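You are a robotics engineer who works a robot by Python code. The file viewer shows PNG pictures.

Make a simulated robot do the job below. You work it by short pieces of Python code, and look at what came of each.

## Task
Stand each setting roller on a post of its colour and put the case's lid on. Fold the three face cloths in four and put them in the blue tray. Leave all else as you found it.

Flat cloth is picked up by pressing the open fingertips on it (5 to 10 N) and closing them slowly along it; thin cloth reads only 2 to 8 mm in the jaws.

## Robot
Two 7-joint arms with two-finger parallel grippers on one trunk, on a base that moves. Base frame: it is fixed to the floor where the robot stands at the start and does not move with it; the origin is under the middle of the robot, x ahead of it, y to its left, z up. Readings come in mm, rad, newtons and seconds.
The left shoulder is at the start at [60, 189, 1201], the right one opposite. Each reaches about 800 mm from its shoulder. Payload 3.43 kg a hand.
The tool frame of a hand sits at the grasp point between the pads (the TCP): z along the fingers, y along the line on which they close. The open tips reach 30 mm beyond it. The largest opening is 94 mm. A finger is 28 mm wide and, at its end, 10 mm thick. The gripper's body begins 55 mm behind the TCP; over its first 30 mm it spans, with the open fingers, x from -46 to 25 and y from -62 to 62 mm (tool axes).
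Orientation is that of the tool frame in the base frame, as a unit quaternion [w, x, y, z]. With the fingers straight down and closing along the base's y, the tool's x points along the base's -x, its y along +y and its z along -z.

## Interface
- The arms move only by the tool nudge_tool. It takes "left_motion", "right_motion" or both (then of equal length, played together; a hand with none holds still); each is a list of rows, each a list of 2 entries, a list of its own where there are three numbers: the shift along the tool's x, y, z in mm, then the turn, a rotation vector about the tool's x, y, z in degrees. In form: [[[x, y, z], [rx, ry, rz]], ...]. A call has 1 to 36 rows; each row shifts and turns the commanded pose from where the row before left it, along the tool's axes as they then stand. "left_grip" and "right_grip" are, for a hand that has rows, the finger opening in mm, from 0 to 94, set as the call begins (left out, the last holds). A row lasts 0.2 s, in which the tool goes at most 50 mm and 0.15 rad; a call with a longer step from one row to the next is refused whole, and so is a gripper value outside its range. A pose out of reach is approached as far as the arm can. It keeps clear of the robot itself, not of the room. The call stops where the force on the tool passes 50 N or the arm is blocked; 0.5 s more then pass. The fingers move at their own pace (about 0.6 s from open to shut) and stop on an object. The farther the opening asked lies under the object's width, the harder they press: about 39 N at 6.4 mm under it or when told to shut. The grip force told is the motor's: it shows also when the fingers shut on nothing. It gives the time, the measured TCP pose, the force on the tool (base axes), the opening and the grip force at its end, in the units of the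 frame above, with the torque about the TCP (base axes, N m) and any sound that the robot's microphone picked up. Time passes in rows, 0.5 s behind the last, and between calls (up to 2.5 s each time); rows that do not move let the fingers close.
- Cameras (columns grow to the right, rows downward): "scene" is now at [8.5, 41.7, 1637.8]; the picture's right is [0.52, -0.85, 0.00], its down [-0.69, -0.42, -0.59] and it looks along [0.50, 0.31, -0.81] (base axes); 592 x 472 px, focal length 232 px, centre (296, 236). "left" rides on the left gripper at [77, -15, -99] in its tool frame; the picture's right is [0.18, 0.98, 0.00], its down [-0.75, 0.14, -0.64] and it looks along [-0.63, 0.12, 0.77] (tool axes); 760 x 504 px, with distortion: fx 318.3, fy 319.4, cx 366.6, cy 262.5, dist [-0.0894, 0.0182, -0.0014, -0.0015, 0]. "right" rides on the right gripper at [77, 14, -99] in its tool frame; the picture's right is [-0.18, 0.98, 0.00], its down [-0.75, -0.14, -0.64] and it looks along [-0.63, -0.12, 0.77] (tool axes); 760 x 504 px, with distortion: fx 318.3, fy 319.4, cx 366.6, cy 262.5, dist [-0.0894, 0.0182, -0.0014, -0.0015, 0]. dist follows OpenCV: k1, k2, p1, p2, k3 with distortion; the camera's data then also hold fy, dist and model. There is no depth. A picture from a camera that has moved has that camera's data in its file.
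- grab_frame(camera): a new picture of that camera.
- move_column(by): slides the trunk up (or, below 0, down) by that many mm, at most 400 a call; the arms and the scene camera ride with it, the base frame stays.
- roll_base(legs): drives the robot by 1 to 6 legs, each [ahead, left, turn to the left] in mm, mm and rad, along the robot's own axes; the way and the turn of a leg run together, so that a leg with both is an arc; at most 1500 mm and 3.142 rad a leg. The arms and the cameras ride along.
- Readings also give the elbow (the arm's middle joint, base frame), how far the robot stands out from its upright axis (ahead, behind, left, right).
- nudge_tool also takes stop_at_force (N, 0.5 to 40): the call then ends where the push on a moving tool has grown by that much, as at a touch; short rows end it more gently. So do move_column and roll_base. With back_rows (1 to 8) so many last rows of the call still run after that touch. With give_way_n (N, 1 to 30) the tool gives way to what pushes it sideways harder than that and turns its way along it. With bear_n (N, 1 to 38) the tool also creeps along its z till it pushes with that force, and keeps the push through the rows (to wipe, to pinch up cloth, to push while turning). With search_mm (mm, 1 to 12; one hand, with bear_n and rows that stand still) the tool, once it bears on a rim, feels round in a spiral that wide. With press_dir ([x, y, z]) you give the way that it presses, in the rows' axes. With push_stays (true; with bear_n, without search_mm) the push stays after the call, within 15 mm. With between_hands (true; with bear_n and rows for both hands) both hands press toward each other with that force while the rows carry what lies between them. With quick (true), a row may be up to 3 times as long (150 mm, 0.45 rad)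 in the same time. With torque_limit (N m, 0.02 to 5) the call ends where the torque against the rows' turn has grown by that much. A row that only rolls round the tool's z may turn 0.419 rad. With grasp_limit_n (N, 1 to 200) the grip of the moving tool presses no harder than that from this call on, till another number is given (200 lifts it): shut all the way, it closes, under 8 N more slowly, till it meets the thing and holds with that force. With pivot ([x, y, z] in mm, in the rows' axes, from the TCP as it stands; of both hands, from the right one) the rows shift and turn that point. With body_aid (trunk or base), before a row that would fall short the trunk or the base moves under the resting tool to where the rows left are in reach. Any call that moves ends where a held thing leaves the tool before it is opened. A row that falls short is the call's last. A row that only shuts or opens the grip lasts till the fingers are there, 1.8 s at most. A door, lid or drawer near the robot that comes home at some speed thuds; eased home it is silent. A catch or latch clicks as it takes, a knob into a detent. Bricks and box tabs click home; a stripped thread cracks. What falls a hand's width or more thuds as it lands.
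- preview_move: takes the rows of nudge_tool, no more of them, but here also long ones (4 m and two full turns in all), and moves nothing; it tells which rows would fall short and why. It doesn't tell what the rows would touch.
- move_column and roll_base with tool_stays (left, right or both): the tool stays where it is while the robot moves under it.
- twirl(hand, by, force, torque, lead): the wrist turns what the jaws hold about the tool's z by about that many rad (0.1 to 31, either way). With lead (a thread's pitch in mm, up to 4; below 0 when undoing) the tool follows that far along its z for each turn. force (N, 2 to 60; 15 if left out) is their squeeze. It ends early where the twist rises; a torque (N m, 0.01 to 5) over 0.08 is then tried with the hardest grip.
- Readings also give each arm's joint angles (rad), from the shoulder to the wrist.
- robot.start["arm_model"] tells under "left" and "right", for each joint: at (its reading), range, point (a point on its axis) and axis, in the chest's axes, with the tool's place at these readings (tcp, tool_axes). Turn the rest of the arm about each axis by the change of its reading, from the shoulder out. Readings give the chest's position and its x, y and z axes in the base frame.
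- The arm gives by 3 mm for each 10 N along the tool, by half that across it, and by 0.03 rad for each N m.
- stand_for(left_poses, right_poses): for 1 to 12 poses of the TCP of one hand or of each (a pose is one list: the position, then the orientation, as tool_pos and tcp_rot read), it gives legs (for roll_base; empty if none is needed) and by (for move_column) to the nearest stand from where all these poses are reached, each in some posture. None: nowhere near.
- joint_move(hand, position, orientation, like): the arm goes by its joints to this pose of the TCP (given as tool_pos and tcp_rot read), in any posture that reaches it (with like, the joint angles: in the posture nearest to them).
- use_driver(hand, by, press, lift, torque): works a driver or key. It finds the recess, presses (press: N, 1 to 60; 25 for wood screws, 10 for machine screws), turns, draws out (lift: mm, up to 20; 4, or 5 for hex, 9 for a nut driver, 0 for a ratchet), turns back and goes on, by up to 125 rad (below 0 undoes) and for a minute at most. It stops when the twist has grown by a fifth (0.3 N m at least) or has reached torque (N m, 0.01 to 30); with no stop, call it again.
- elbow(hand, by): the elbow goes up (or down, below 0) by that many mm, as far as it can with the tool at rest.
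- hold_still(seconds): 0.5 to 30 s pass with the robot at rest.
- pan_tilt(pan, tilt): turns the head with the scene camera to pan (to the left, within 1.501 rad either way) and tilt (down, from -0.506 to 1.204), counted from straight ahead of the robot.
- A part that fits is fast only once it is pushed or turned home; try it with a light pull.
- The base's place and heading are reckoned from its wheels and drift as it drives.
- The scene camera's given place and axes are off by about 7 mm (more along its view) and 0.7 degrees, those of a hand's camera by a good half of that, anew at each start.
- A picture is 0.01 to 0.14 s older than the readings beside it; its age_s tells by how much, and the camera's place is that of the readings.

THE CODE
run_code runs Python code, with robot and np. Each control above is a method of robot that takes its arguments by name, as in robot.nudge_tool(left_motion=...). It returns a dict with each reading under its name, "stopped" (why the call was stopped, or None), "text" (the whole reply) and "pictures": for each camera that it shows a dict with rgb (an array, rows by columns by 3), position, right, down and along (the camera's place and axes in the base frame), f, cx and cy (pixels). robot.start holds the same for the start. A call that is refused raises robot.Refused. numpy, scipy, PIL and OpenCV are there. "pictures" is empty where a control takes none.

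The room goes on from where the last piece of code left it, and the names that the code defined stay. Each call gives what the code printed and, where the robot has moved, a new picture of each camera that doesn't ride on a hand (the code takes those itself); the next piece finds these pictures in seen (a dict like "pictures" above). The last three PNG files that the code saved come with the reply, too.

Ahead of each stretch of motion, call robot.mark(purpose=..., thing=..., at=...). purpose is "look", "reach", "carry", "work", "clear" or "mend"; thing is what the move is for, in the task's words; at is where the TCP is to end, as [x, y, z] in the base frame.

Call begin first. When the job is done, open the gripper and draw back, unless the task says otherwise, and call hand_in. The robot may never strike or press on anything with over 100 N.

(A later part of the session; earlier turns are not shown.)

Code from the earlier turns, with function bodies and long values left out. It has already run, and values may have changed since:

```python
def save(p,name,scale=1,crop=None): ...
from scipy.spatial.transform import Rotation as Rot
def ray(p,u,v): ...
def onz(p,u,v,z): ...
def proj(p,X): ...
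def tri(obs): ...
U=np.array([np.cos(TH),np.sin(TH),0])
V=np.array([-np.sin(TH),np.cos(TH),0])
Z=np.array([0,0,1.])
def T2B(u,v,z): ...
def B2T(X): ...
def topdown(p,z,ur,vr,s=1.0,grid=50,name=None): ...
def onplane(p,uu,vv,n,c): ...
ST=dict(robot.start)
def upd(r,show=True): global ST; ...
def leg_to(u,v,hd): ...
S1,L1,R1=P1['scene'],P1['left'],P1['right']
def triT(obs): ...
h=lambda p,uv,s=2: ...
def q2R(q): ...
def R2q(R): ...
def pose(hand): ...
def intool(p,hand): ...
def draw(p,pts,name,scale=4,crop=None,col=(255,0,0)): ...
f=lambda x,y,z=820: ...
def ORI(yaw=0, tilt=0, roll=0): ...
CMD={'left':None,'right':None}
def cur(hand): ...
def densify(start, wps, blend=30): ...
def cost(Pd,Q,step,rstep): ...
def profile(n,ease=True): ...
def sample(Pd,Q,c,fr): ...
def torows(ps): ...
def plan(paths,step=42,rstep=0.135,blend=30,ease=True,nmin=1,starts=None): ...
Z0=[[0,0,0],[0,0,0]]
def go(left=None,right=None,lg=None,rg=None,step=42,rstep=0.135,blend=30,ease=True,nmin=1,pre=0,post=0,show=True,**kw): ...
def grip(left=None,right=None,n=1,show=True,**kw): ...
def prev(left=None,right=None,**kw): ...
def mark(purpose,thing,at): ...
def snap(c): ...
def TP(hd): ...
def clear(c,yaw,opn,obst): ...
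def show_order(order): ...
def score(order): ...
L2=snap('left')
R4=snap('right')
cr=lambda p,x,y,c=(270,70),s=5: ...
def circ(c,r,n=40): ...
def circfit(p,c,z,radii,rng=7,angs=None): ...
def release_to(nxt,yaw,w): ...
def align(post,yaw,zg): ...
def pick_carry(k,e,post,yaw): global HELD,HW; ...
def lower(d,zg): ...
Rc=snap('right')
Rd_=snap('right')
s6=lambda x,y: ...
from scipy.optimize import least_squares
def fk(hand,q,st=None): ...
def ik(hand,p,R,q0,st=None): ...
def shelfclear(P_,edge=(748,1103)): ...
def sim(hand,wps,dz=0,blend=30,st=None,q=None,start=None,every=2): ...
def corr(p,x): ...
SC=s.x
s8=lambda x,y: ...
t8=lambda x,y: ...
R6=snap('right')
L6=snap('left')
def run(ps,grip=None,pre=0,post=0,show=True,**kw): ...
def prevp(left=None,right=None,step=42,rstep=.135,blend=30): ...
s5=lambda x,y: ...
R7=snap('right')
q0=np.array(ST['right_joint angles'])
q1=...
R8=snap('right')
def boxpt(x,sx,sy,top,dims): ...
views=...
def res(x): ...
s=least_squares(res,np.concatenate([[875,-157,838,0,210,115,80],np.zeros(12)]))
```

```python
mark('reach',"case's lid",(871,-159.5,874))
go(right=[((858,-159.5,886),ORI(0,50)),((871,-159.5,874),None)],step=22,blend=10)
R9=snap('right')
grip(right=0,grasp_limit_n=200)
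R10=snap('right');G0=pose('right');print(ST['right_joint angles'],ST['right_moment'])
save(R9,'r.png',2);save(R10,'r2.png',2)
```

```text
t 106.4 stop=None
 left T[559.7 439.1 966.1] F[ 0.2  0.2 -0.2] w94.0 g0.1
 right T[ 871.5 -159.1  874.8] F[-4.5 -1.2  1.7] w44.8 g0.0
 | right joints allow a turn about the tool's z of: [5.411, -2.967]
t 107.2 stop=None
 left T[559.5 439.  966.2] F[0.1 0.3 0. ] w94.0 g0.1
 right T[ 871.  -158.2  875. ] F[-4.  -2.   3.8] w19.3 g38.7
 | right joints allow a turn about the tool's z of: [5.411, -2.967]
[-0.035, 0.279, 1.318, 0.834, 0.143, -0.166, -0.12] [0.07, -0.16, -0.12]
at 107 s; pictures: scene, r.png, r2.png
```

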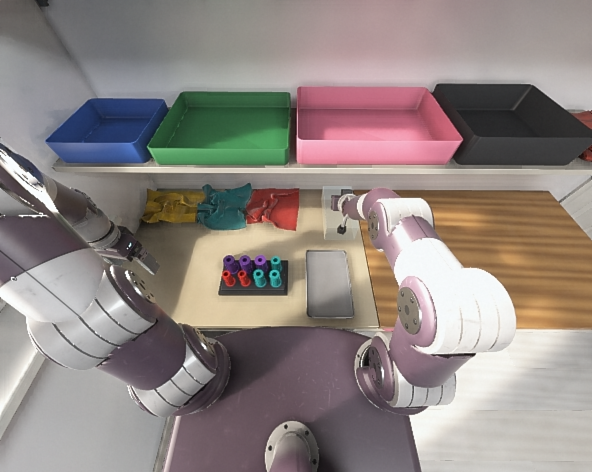

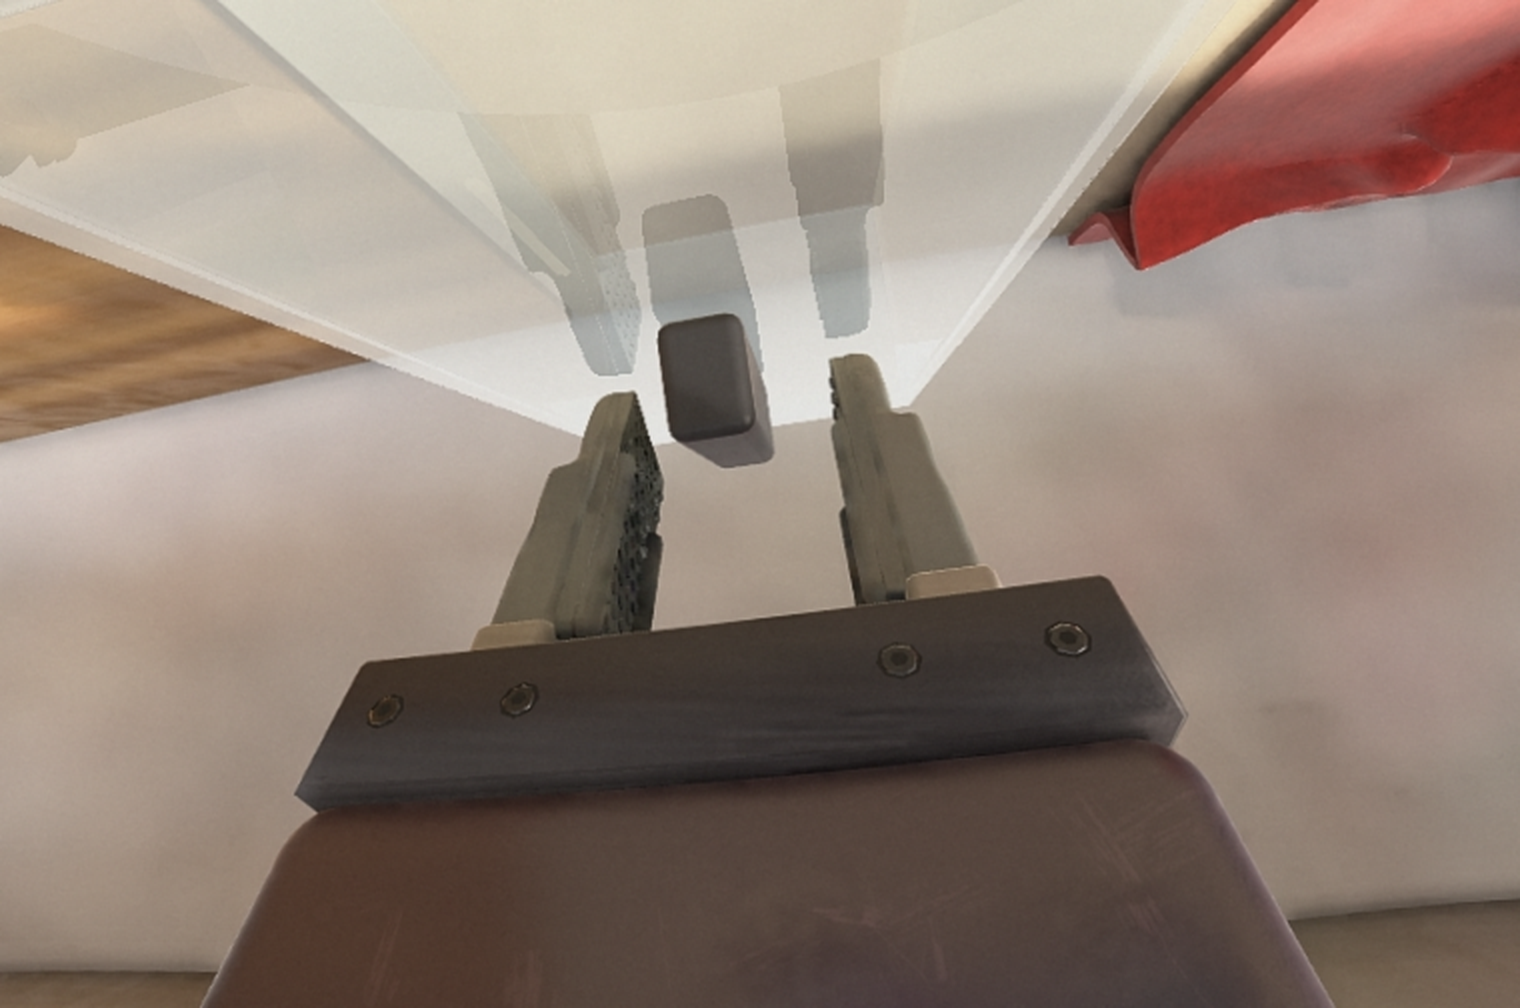

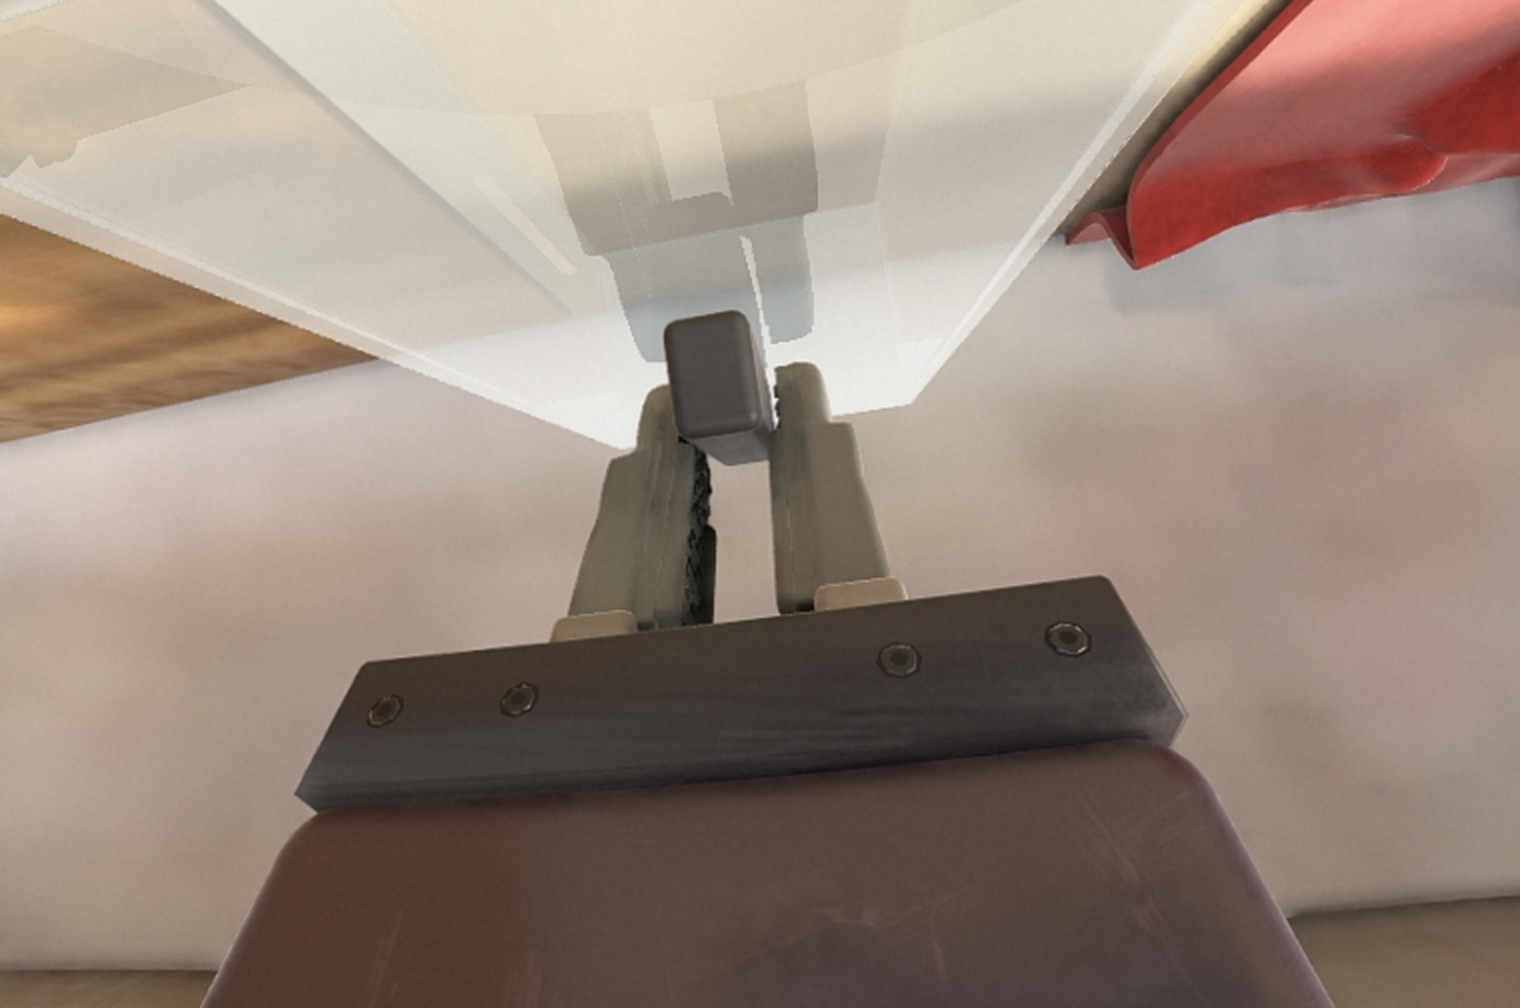

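```python
wp=[((871,-159,890),None),((805,-155,910),None),((738,-135,935),ORI(8,50)),((648,-20,985),ORI(50,50)),((610,140.5,985),ORI(89.7,50)),((610,140.5,968),None)]
assert prevp(right=wp,step=36,rstep=.12,blend=[6,25,30,35,10])
mark('carry',"case's lid",(610,141,891))
go(right=wp,step=36,rstep=.12,blend=[6,25,30,35,10])
print(ST['right_joint angles'],ST['right_moment'])
R11=snap('right');L11=snap('left');S11=corr(snap('scene'),SC)
save(R11,'r.png',2);save(L11,'l.png',5,(0,70,260,300));save(S11,'s.png',8,(200,230,340,320))
```

```text
18 rows: every row is in reach
t 111.5 stop=None
 left T[559.3 439.6 965.9] F[ 0.2  0.6 -0.2] w94.0 g0.1
 right T[610.6 142.7 968. ] F[ 0.2  1.2 -3. ] w15.5 g38.6
 | right joints allow a turn about the tool's z of: [2.443, -4.189]
[-0.483, 0.29, 0.469, 1.888, -1.555, -0.747, 0.667] [-0.1, 0.01, 0.07]
at 111 s; pictures: scene, r.png, l.png, s.png
```

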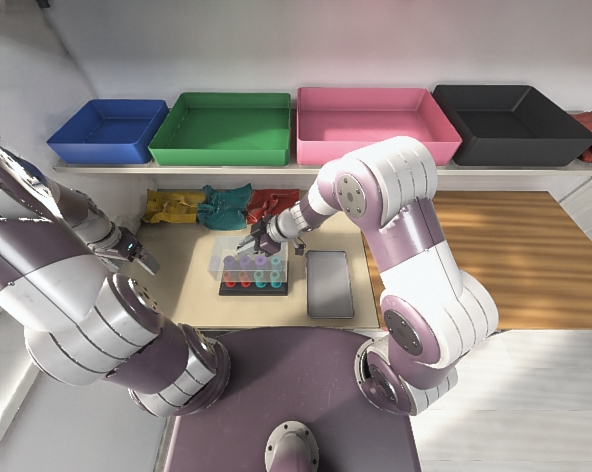

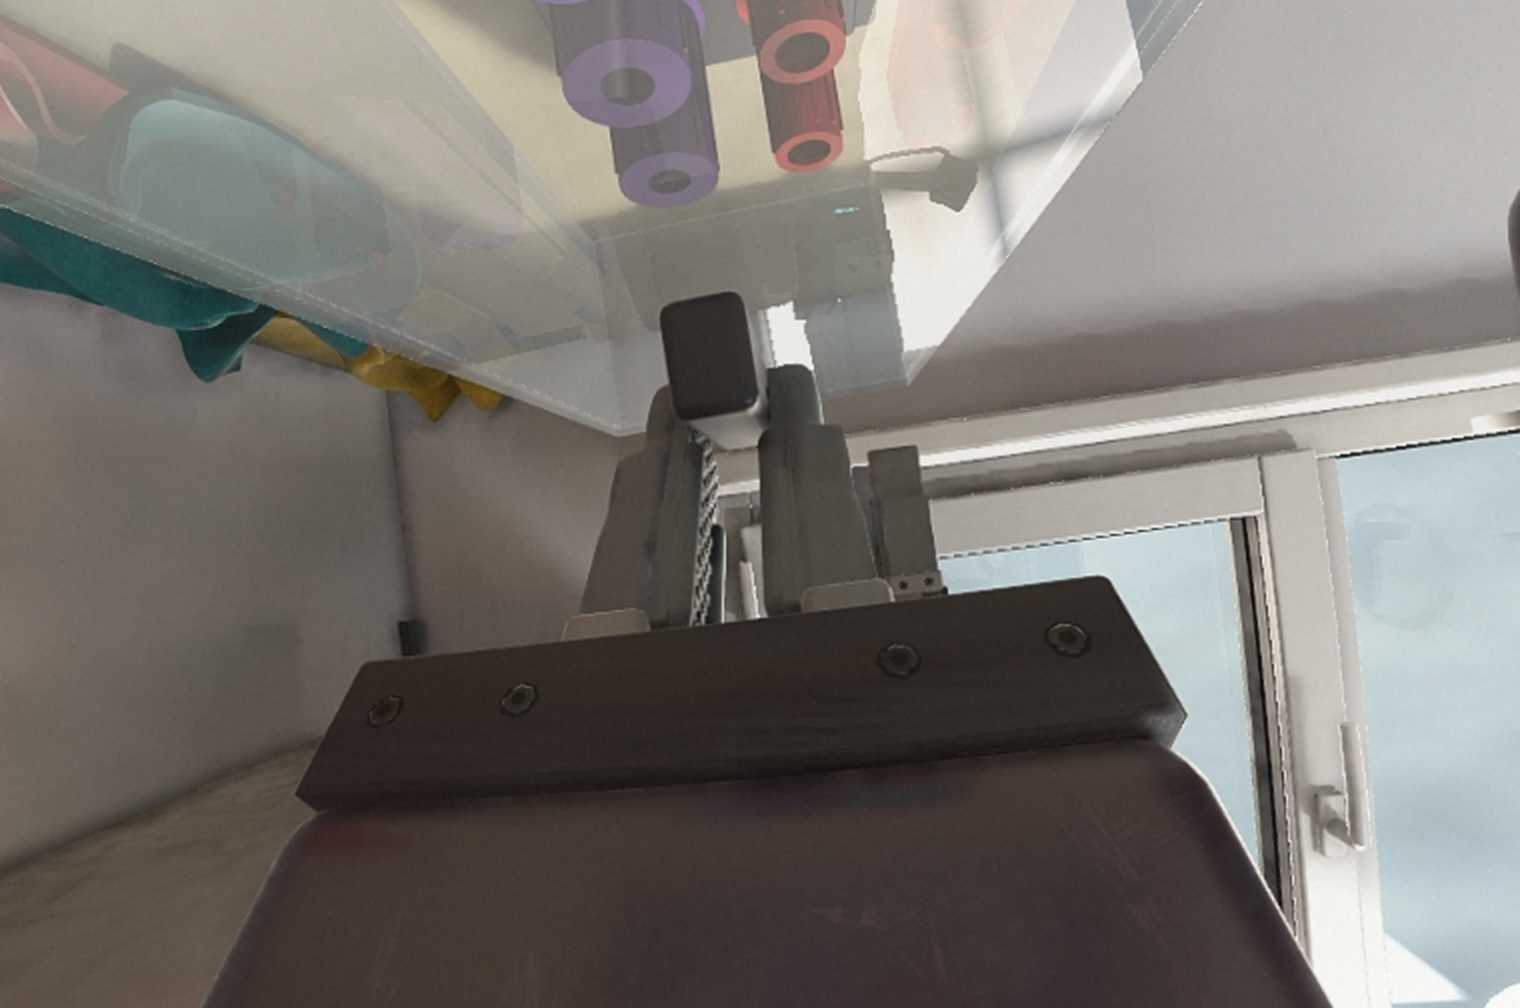

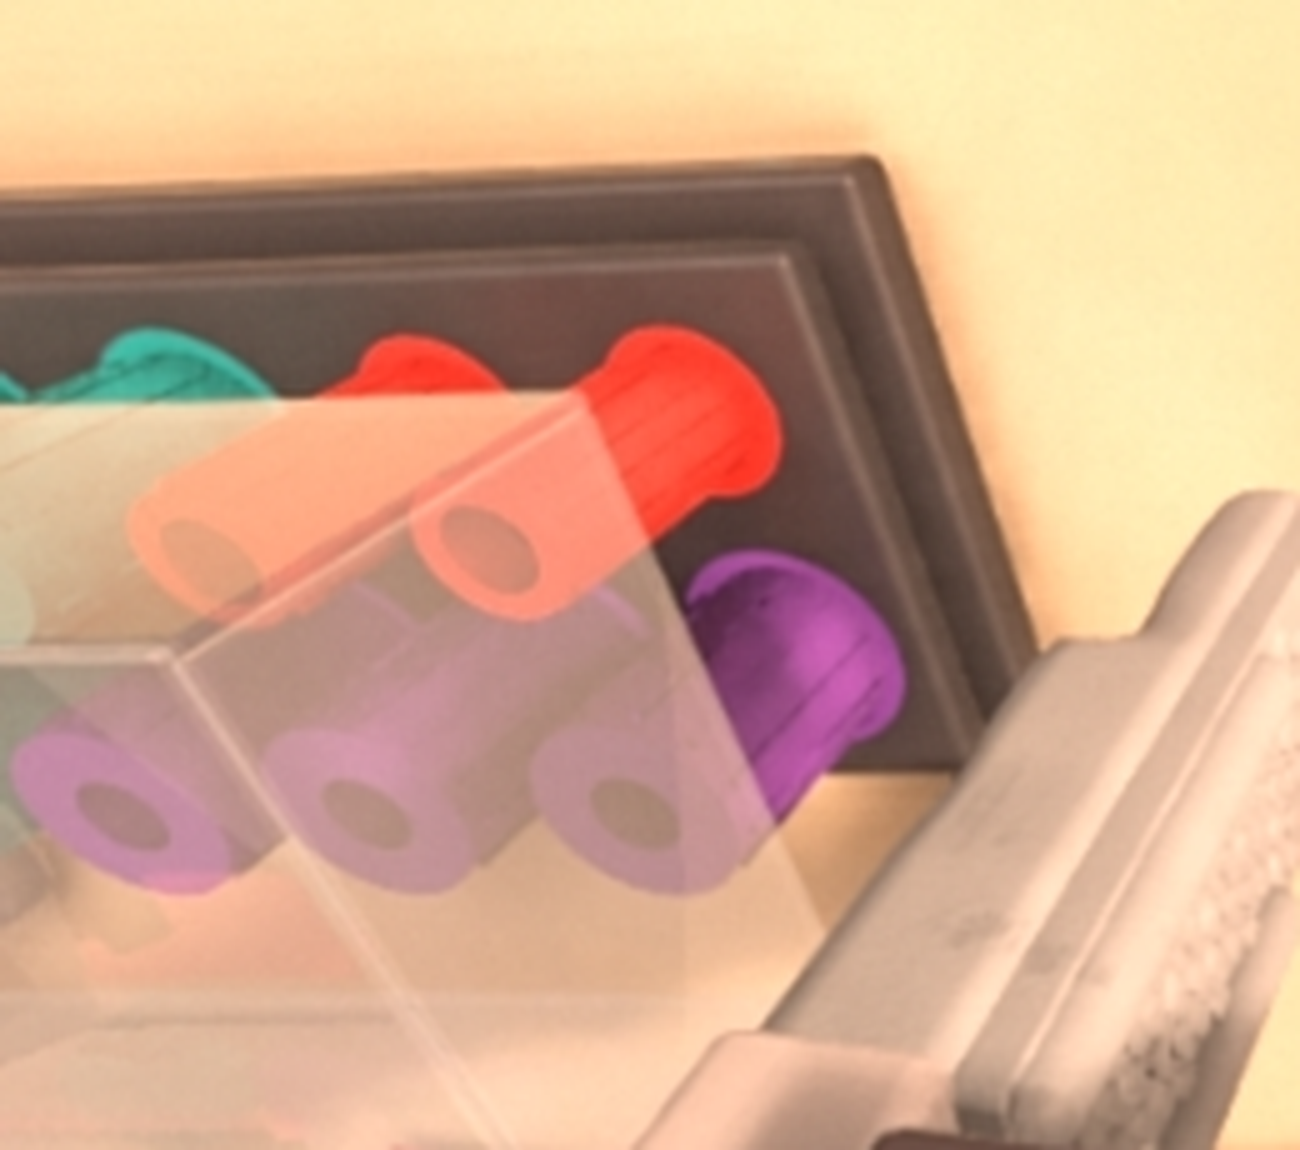

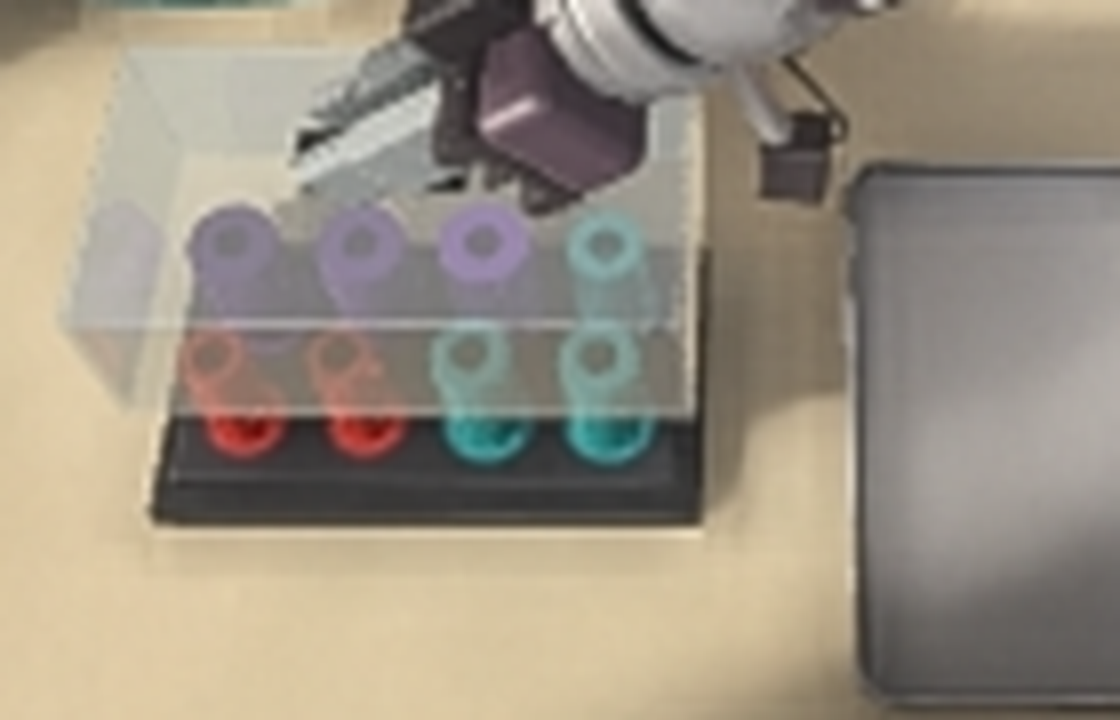

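```python
def lidpt(x,a,b,top,dims=None):
    # a: along v (+ left), b: along u (+ far); x: centre of top (u,v,z), rotvec in table axes
    Lx,W,H=dims if dims is not None else LD
    return T2B(*(x[:3]+Rot.from_rotvec(x[3:6]).apply([b*W/2,a*Lx/2,0 if top else -H])))
LD=np.array([215,114.8,77.8])
def shift(p,d):
    q=dict(p);q['position']=np.array(p['position'])+T2B(*d[:3])
    if len(d)>3:
        Rr=Rot.from_rotvec(d[3:6])
        for k in('right','down','along'): q[k]=Rr.apply(np.array(p[k]))
    return q
def px(xy,s,c=(0,0)): return np.array([c[0]+(xy[0]+.5)/s-.5,c[1]+(xy[1]+.5)/s-.5])
def linedist(p,A,B,uv):
    o,d=ray(p,*uv);n=np.cross(A-o,B-o);n/=np.linalg.norm(n);return (d@n)*p['f']
def fitlid(obs,x0):
    names=list(obs)
    def res(x):
        o=[];dims=x[6:9];zr=x[9]
        for i,k in enumerate(names):
            p,s,c,corn,edges,tops_,pts,w=obs[k];p=shift(p,x[10+6*i:16+6*i])
            for uv,a,b,t in corn: o+=list((proj(p,lidpt(x,a,b,t,dims))[0]-px(uv,s,c))*w)
            for uv,A,B in edges: o.append(linedist(p,lidpt(x,*A,dims),lidpt(x,*B,dims),px(uv,s,c))*w)
            for uv,kk in tops_: o+=list((proj(p,T2B(*GRID[kk],zr))[0]-px(uv,s,c))*w*.6)
            for uv,X in pts: o+=list((proj(p,T2B(*X))[0]-px(uv,s,c))*w)
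        pri=x[10:].reshape(-1,6)/[4,4,4,.008,.008,.008]
        return np.concatenate([o,(dims-LD)/1.5,[(zr-844)/1.5],pri.ravel()*.6])
    s=least_squares(res,np.concatenate([x0,LD,[844],np.zeros(6*len(names))]));x=s.x
    print('top centre',x[:3],'rot deg',np.degrees(x[3:6]).round(2).tolist(),'dims',x[6:9],'zr',x[9],'rms',np.sqrt(np.mean(s.fun**2)).round(2))
    print('bottom centre',x[:3]+Rot.from_rotvec(x[3:6]).apply([0,0,-x[8]]));print(x[10:].reshape(-1,6)*[1,1,1,57,57,57])
    return x,s
GRID=dict(t1=(585,78),t2=(585,128),r1=(585,178),r2=(585,228),t3=(635,78),p1=(635,128),p2=(635,178),p3=(635,228))
# discs in the left camera (from the earlier picture at the same pose)
dl=[]
for k,rad in(('t2',19),('r1',16),('r2',16),('p1',22),('p2',22),('p3',22)):
    e,sc=circfit(L2,GRID[k],783,[rad],rng=7,angs=np.arange(20,250,6));print(k,e,sc)
    dl.append((k,e))
sh=px((1050,92),6,(0,85))-px((351,203),2);print('L6 vs L2',sh)
dpts=[((proj(L2,T2B(*e,783))[0]+px((868,156),5,(0,70))-px((349,204),2)+.5)*5-.5-np.array([0,350]),(*GRID[k],783)) for k,e in dl]
obs=dict(
 L=(L11,5,(0,70),[((581,391),1,-1,0),((168,650),1,-1,1)],[((0,405),(1,-1,0),(-1,-1,0)),((0,648),(1,-1,1),(-1,-1,1)),((822,930),(1,-1,0),(1,1,0)),((510,1149),(1,-1,1),(1,1,1))],[((488,548),'r2'),((208,562),'r1'),((634,813),'p3'),((366,813),'p2'),((123,815),'p1')],dpts,1.5),
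 R=(R11,2,(0,0),[((615,436),1,1,1),((909,385),1,-1,1),((597,240),1,1,0)],[((0,195),(1,1,1),(-1,1,1)),((1203,0),(1,-1,1),(-1,-1,1)),((405,15),(1,1,0),(-1,1,0))],[((627,86),'p2'),((669,181),'p3'),((803,51),'r1'),((809,153),'r2')],[],1),
 S=(S11,8,(200,230),[((62,322),1,-1,1),((128,412),1,-1,0),((696,416),-1,-1,0),((130,48),1,1,1),((693,322),-1,-1,1)],[],[((230,243),'p3'),((358,243),'p2'),((483,242),'p1'),((604,246),'t3'),((212,353),'r2'),((338,354),'r1'),((467,352),'t2'),((597,355),'t1')],[],2))
x,s=fitlid(obs,[610,153,930,0,0,0]);print(s.fun)
```

```text
t2 [586.4 123.1] 7.2
r1 [586.  173.8] 8.4
r2 [586.  224.5] 9.0
p1 [636.4 123.5] 6.5
p2 [636.8 174.2] 7.0
p3 [636.  224.5] 8.3
L6 vs L2 [-0.7 -1.3]
top centre [614.9 148.4 924.3] rot deg [-0.86, -0.64, -0.46] dims [216.5 113.7  78.7] zr 842.6108930960772 rms 0.59
bottom centre [615.7 147.2 845.6]
[[-2.1 -1.3  3.9  0.9  0.3  0.3]
 [ 3.7 -3.1 -6.5  0.3 -0.8 -0.6]
 [-1.7  4.5  1.6 -0.1 -0.2 -0.2]]
[-0.5  0.  -0.2 -0.3  0.   0.6  0.2  0.2  0.3  0.5 -0.7 -0.8 -0.9 -0.2  1.1  0.1 -0.1 -0.   0.1 -0.1  0.6  0.3  0.5  0.1 -0.3  0.3 -0.4 -0.5  0.3
  0.1  1.7 -1.1  0.2  0.8 -2.4  0.1 -0.2  0.1  0.2 -0.3  0.9 -0.2  0.   0.9 -0.4  0.3  0.1 -0.4 -0.4 -0.1  0.2  0.4  0.1 -0.4  0.2 -1.3  0.4  0.7
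 -0.4  0.1 -0.3  0.  -0.   0.4 -0.6  0.2  0.1  0.6  0.   0.6  0.4  0.5  0.   1.  -0.7  0.6 -0.9 -0.3 -0.2  0.6  1.2  0.4  0.4  0.6 -0.5 -1.   0.4
 -1.1 -0.8 -0.3  0.7  0.2 -0.2 -0.3 -0.2]
at 111 s; pictures: none, as the robot has not moved
```

```python
TB=np.stack([U,V,Z],1)
def lidmove(x,goal,k=1.):
    p,R=cur('right');Rc_=TB@Rot.from_rotvec(-k*x[3:6]).as_matrix()@TB.T
    return B2T(T2B(*goal)+Rc_@(p-T2B(*x[:3]))),Rc_@R
p1,Rn=lidmove(x,(610,153,920));print(p1)
go(right=[(p1,Rn),(p1-[0,0,50],Rn)],step=16,blend=5)
R12=snap('right');L12=snap('left');S12=corr(snap('scene'),SC)
save(R12,'r.png',2);save(L12,'l.png',5,(0,70,260,300));save(S12,'s.png',8,(200,230,340,320))
```

```text
[605.7 144.4 963.7]
t 113.0 stop=None
 left T[559.4 439.5 965.9] F[0.2 0.2 0.1] w94.0 g0.1
 right T[606.4 145.9 914.1] F[ 0.   1.  -2.9] w15.5 g38.8
 | right joints allow a turn about the tool's z of: [2.618, -4.014]
at 113 s; pictures: scene, r.png, l.png, s.png
```

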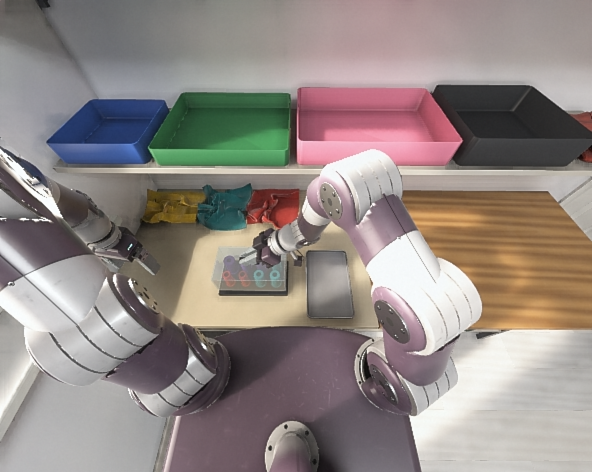

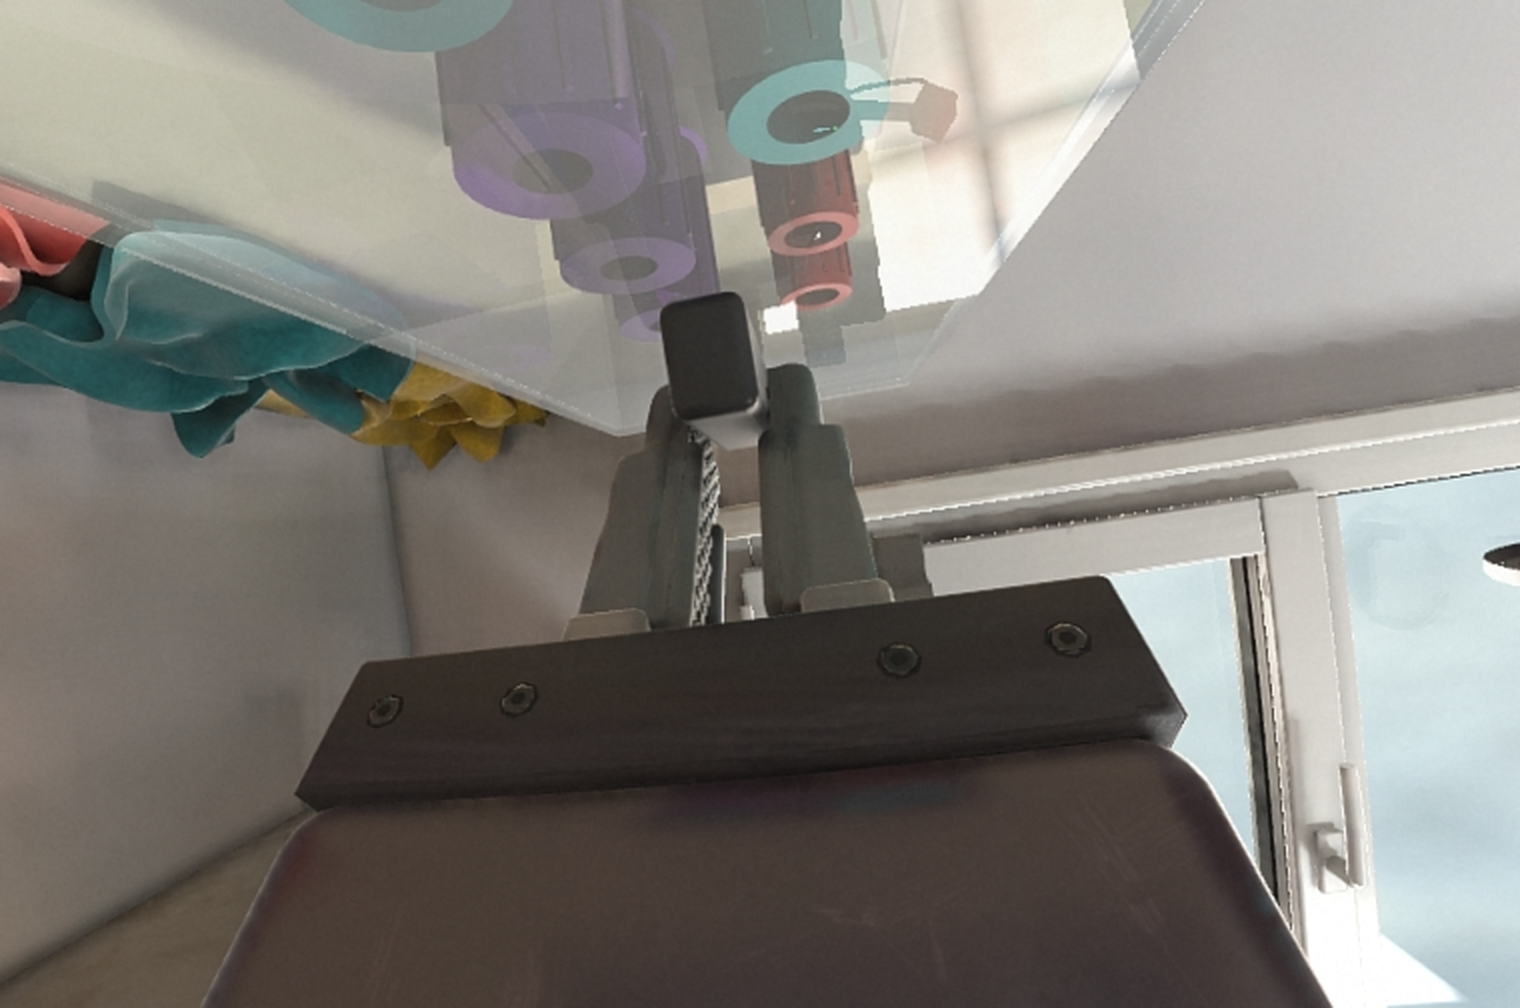

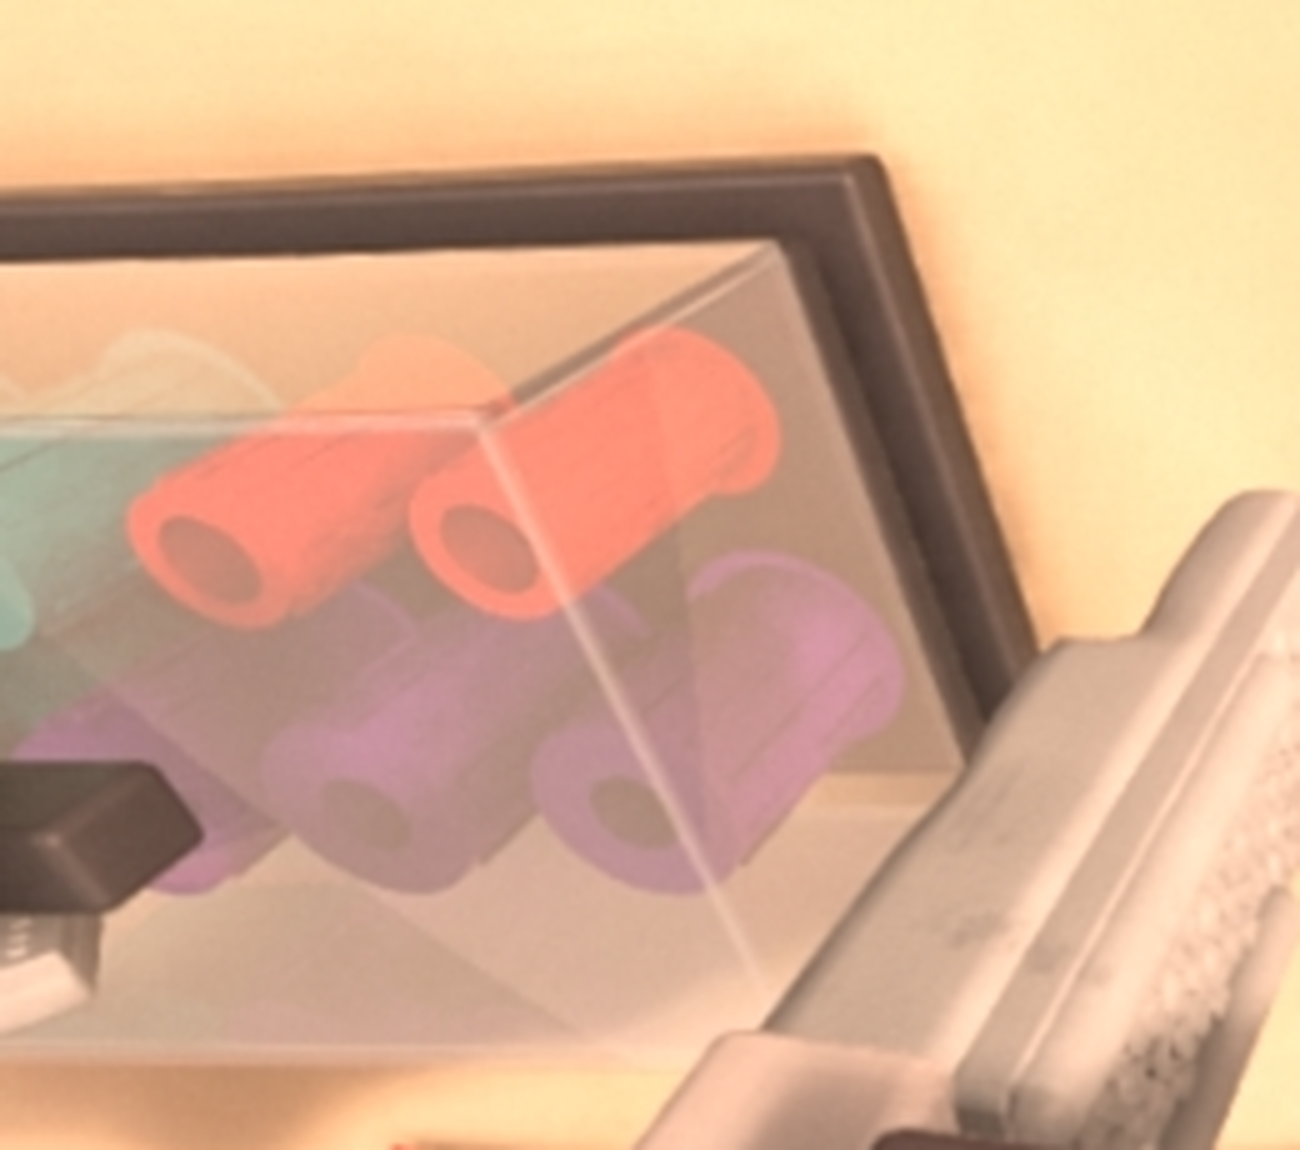

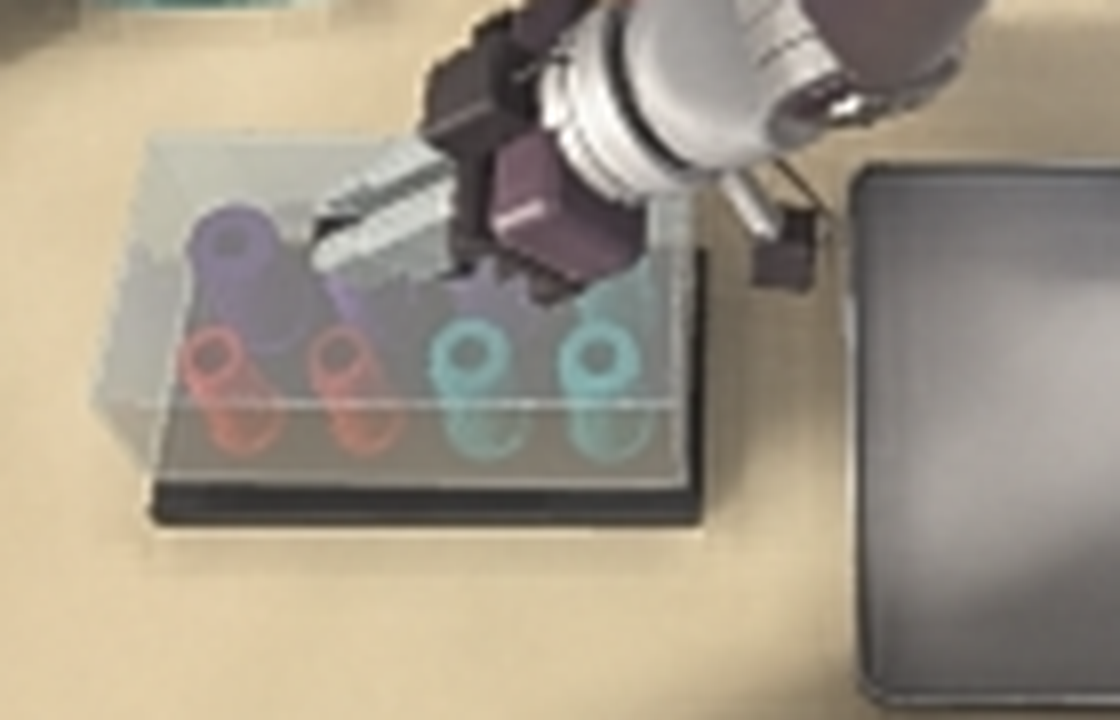

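```python
obs2=dict(
 L=(L12,5,(0,70),[((779,238),1,-1,0),((476,417),1,-1,1)],[((0,262),(1,-1,0),(-1,-1,0)),((0,430),(1,-1,1),(-1,-1,1)),((965,765),(1,-1,0),(1,1,0)),((760,985),(1,-1,1),(1,1,1)),((0,1062),(1,1,1),(-1,1,1)),((880,808),(1,1,0),(-1,1,0))],[((488,548),'r2'),((208,562),'r1'),((634,813),'p3'),((366,813),'p2')],dpts,1.5),
 R=(R12,2,(0,0),[((615,436),1,1,1),((909,385),1,-1,1)],[((0,195),(1,1,1),(-1,1,1)),((1203,0),(1,-1,1),(-1,-1,1))],[((628,268),'p2'),((552,171),'p1'),((813,234),'r1'),((818,295),'r2'),((807,116),'t2')],[],1),
 S=(S12,8,(200,230),[((90,404),1,-1,1),((686,484),-1,-1,0),((152,134),1,1,1),((684,404),-1,-1,1)],[((300,481),(1,-1,0),(-1,-1,0))],[((230,243),'p3'),((212,353),'r2'),((338,354),'r1'),((467,352),'t2'),((597,355),'t1')],[],2))
x2,s=fitlid(obs2,[610,153,870,0,0,0])
```

```text
top centre [610.1 153.1 871.5] rot deg [-0.42, -0.45, -0.59] dims [216.3 115.9  79.9] zr 842.3585923013184 rms 0.56
bottom centre [610.8 152.6 791.6]
[[-1.5 -1.4  1.4  0.8  0.1  0.1]
 [ 3.9 -5.1 -4.  -0.1 -0.7 -0.4]
 [-0.1  2.   2.7  0.1  0.2 -0.5]]
at 113 s; pictures: none, as the robot has not moved
```

```python
p1,Rn=lidmove(x2,(609.8,153.2,868),0.7)
mark('work',"case's lid",p1-[0,0,18])
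r=go(right=[(p1,Rn),(p1-[0,0,24],Rn)],step=3,blend=1,stop_at_force=8)
print(r['text'])
L13=snap('left');S13=corr(snap('scene'),SC);R13=snap('right')
save(L13,'l.png',5,(0,70,260,300));save(S13,'s.png',8,(200,230,340,320))
```

```text
t 115.6 stop=stopped in row 11 (right hand): the force on the tool changed by as much as was asked; the commanded pose now lies on the row's line, as far along as the tool got
 left T[559.4 439.5 965.9] F[ 0.2  0.  -0.1] w94.0 g0.1
 right T[605.9 145.9 893.4] F[-0.3  1.3 -0.8] w15.5 g39.2
 | right joints allow a turn about the tool's z of: [2.618, -3.84] | stopped in row 11 (right hand): the force on the tool changed by as much as was asked; the commanded pose now lies on the row's line, as far along as the tool got
t: 115.6
left_tool_pos: [348.5, 620.2, 965.9]
left_tcp_rot: [-0.001, -0.108, 0.994, -0.001]
left_wrist_force: [0.2, 0.0, -0.1]
left_moment: [0.01, 0.02, 0.01]
left_gripper_width: 94.0
left_grip_force: 0.1
left_joint angles: [0.756, 0.225, 0.264, 1.958, 0.0, 0.696, -0.929]
left_elbow: [266.1, 437.0, 1358.0]
right_tool_pos: [503.8, 366.8, 893.4]
right_tcp_rot: [-0.234, 0.75, -0.501, -0.363]
right_wrist_force: [-0.3, 1.3, -0.8]
right_moment: [0.16, 0.17, 0.07]
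right_gripper_width: 15.5
right_grip_force: 39.2
right_joint angles: [-0.487, 0.442, 0.614, 1.782, -1.36, -0.792, 0.398]
right_elbow: [494.1, 131.0, 1269.9]
right joints allow a turn about the tool's z of: [2.618, -3.84]
trunk travel left (down, up): [-651.0, 339.0]
robot x, y, heading: [224.2, 115.1, 0.387]
stands out: [410.0, 240.0, 480.0, 280.0]
chest position: [224.1, 113.1, 1078.5]
chest axes: [[0.9252, 0.3795, -0.0011], [-0.3795, 0.9252, -0.0012], [0.0006, 0.0015, 1.0]]
head pan, tilt: [-0.002, 0.949]
stopped in row 11 (right hand): the force on the tool changed by as much as was asked; the commanded pose now lies on the row's line, as far along as the tool got
at 116 s; pictures: scene, l.png, s.png
```

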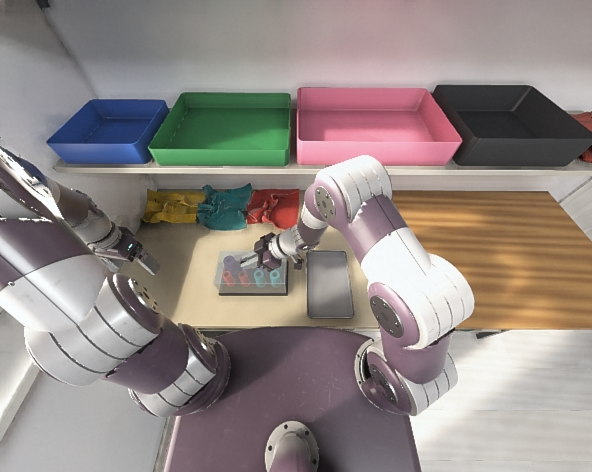

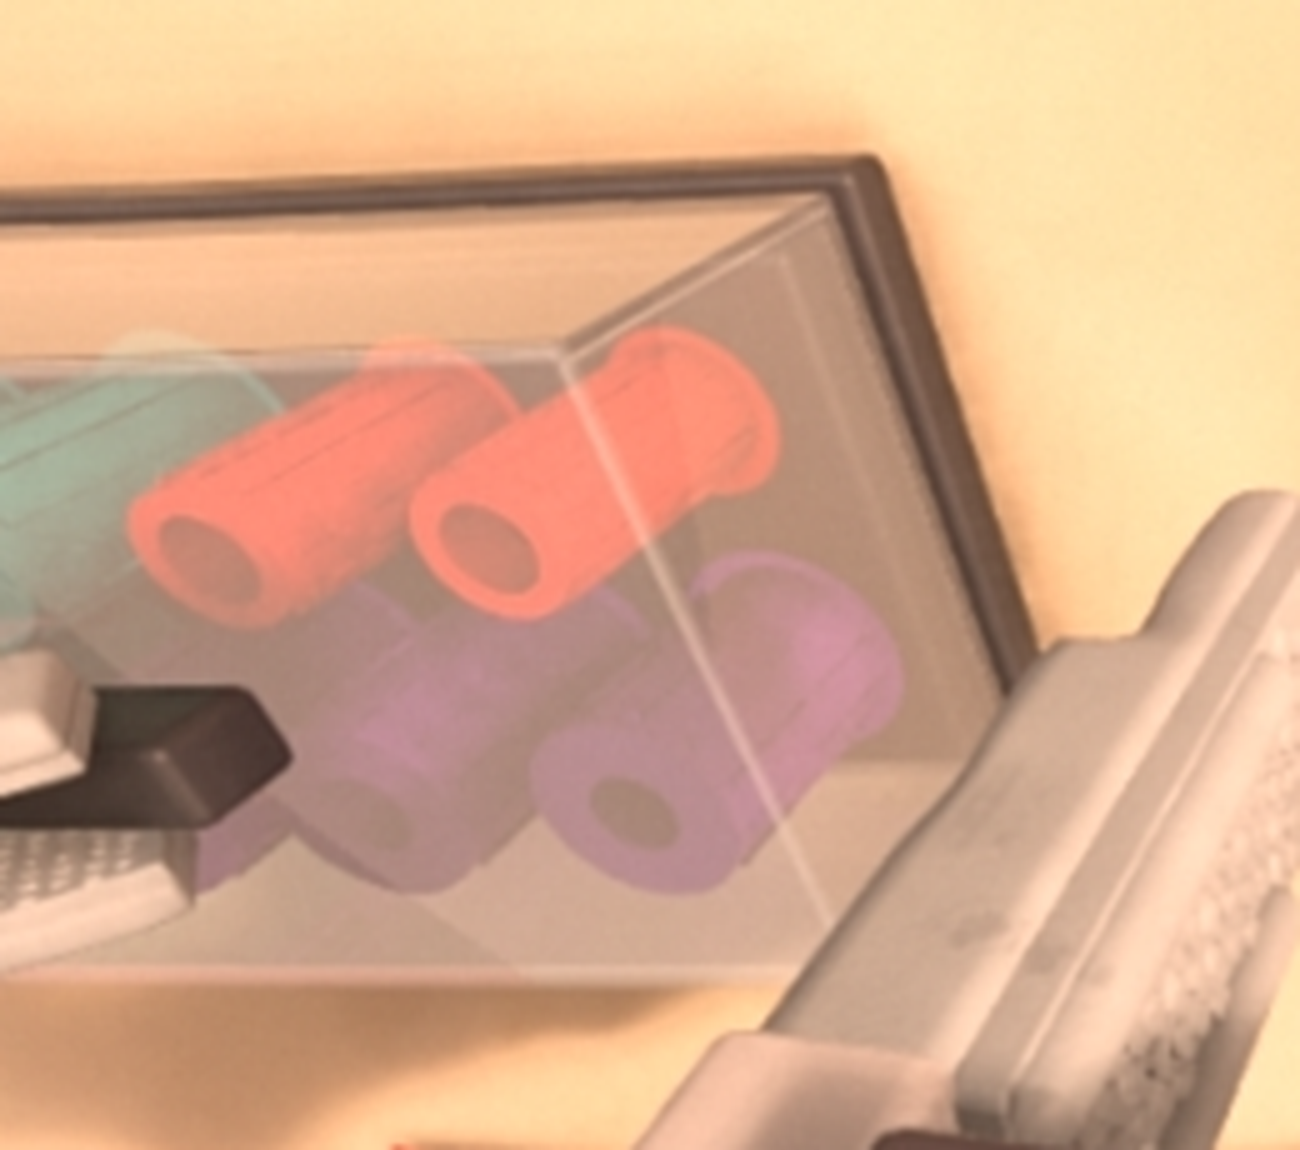

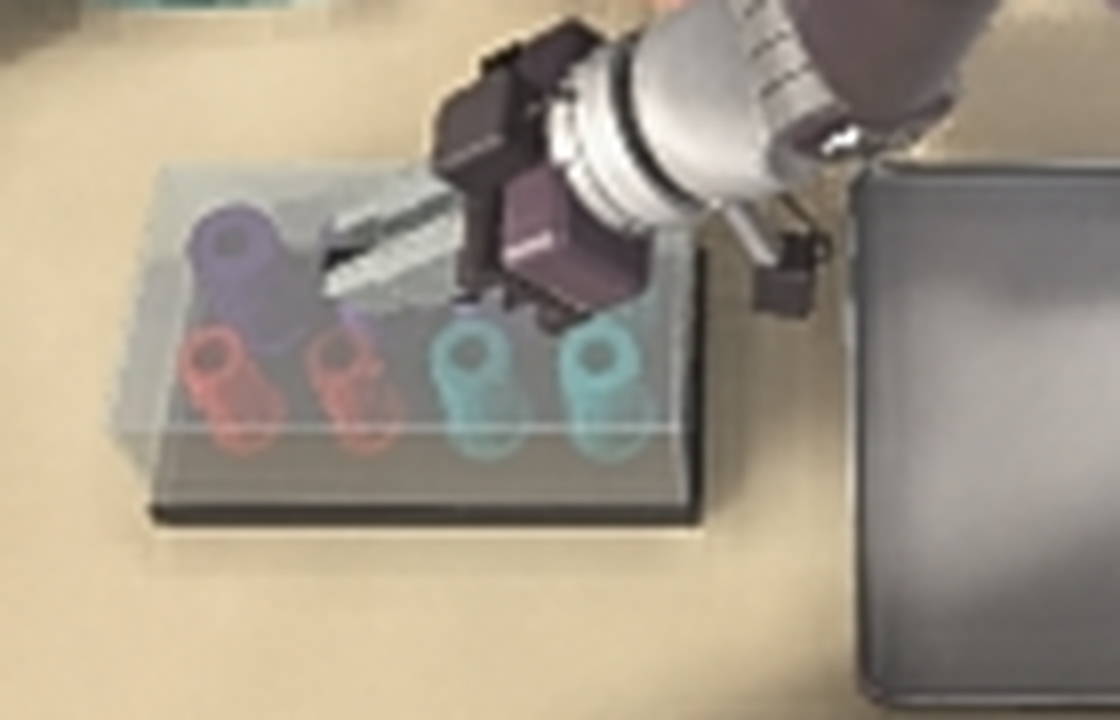

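```python
p,R=cur('right');d=(R.T@[0,0,-1.]).tolist()
mark('work',"case's lid",TP('right'))
r=upd(robot.nudge_tool(right_motion=[Z0]*8,bear_n=15,press_dir=d));CMD['right']=None
L14=snap('left');save(L14,'l.png',5,(0,70,260,300))
S14=corr(snap('scene'),SC);save(S14,'s.png',9,(135,170,310,250))
```

```text
t 117.3 stop=None
 left T[559.2 439.6 966. ] F[ 0.   0.2 -0.1] w94.0 g0.1
 right T[605.8 145.8 893.3] F[-0.5  0.6  8. ] w15.6 g39.0
 | right joints allow a turn about the tool's z of: [2.618, -3.84]
at 117 s; pictures: scene, l.png, s.png
```

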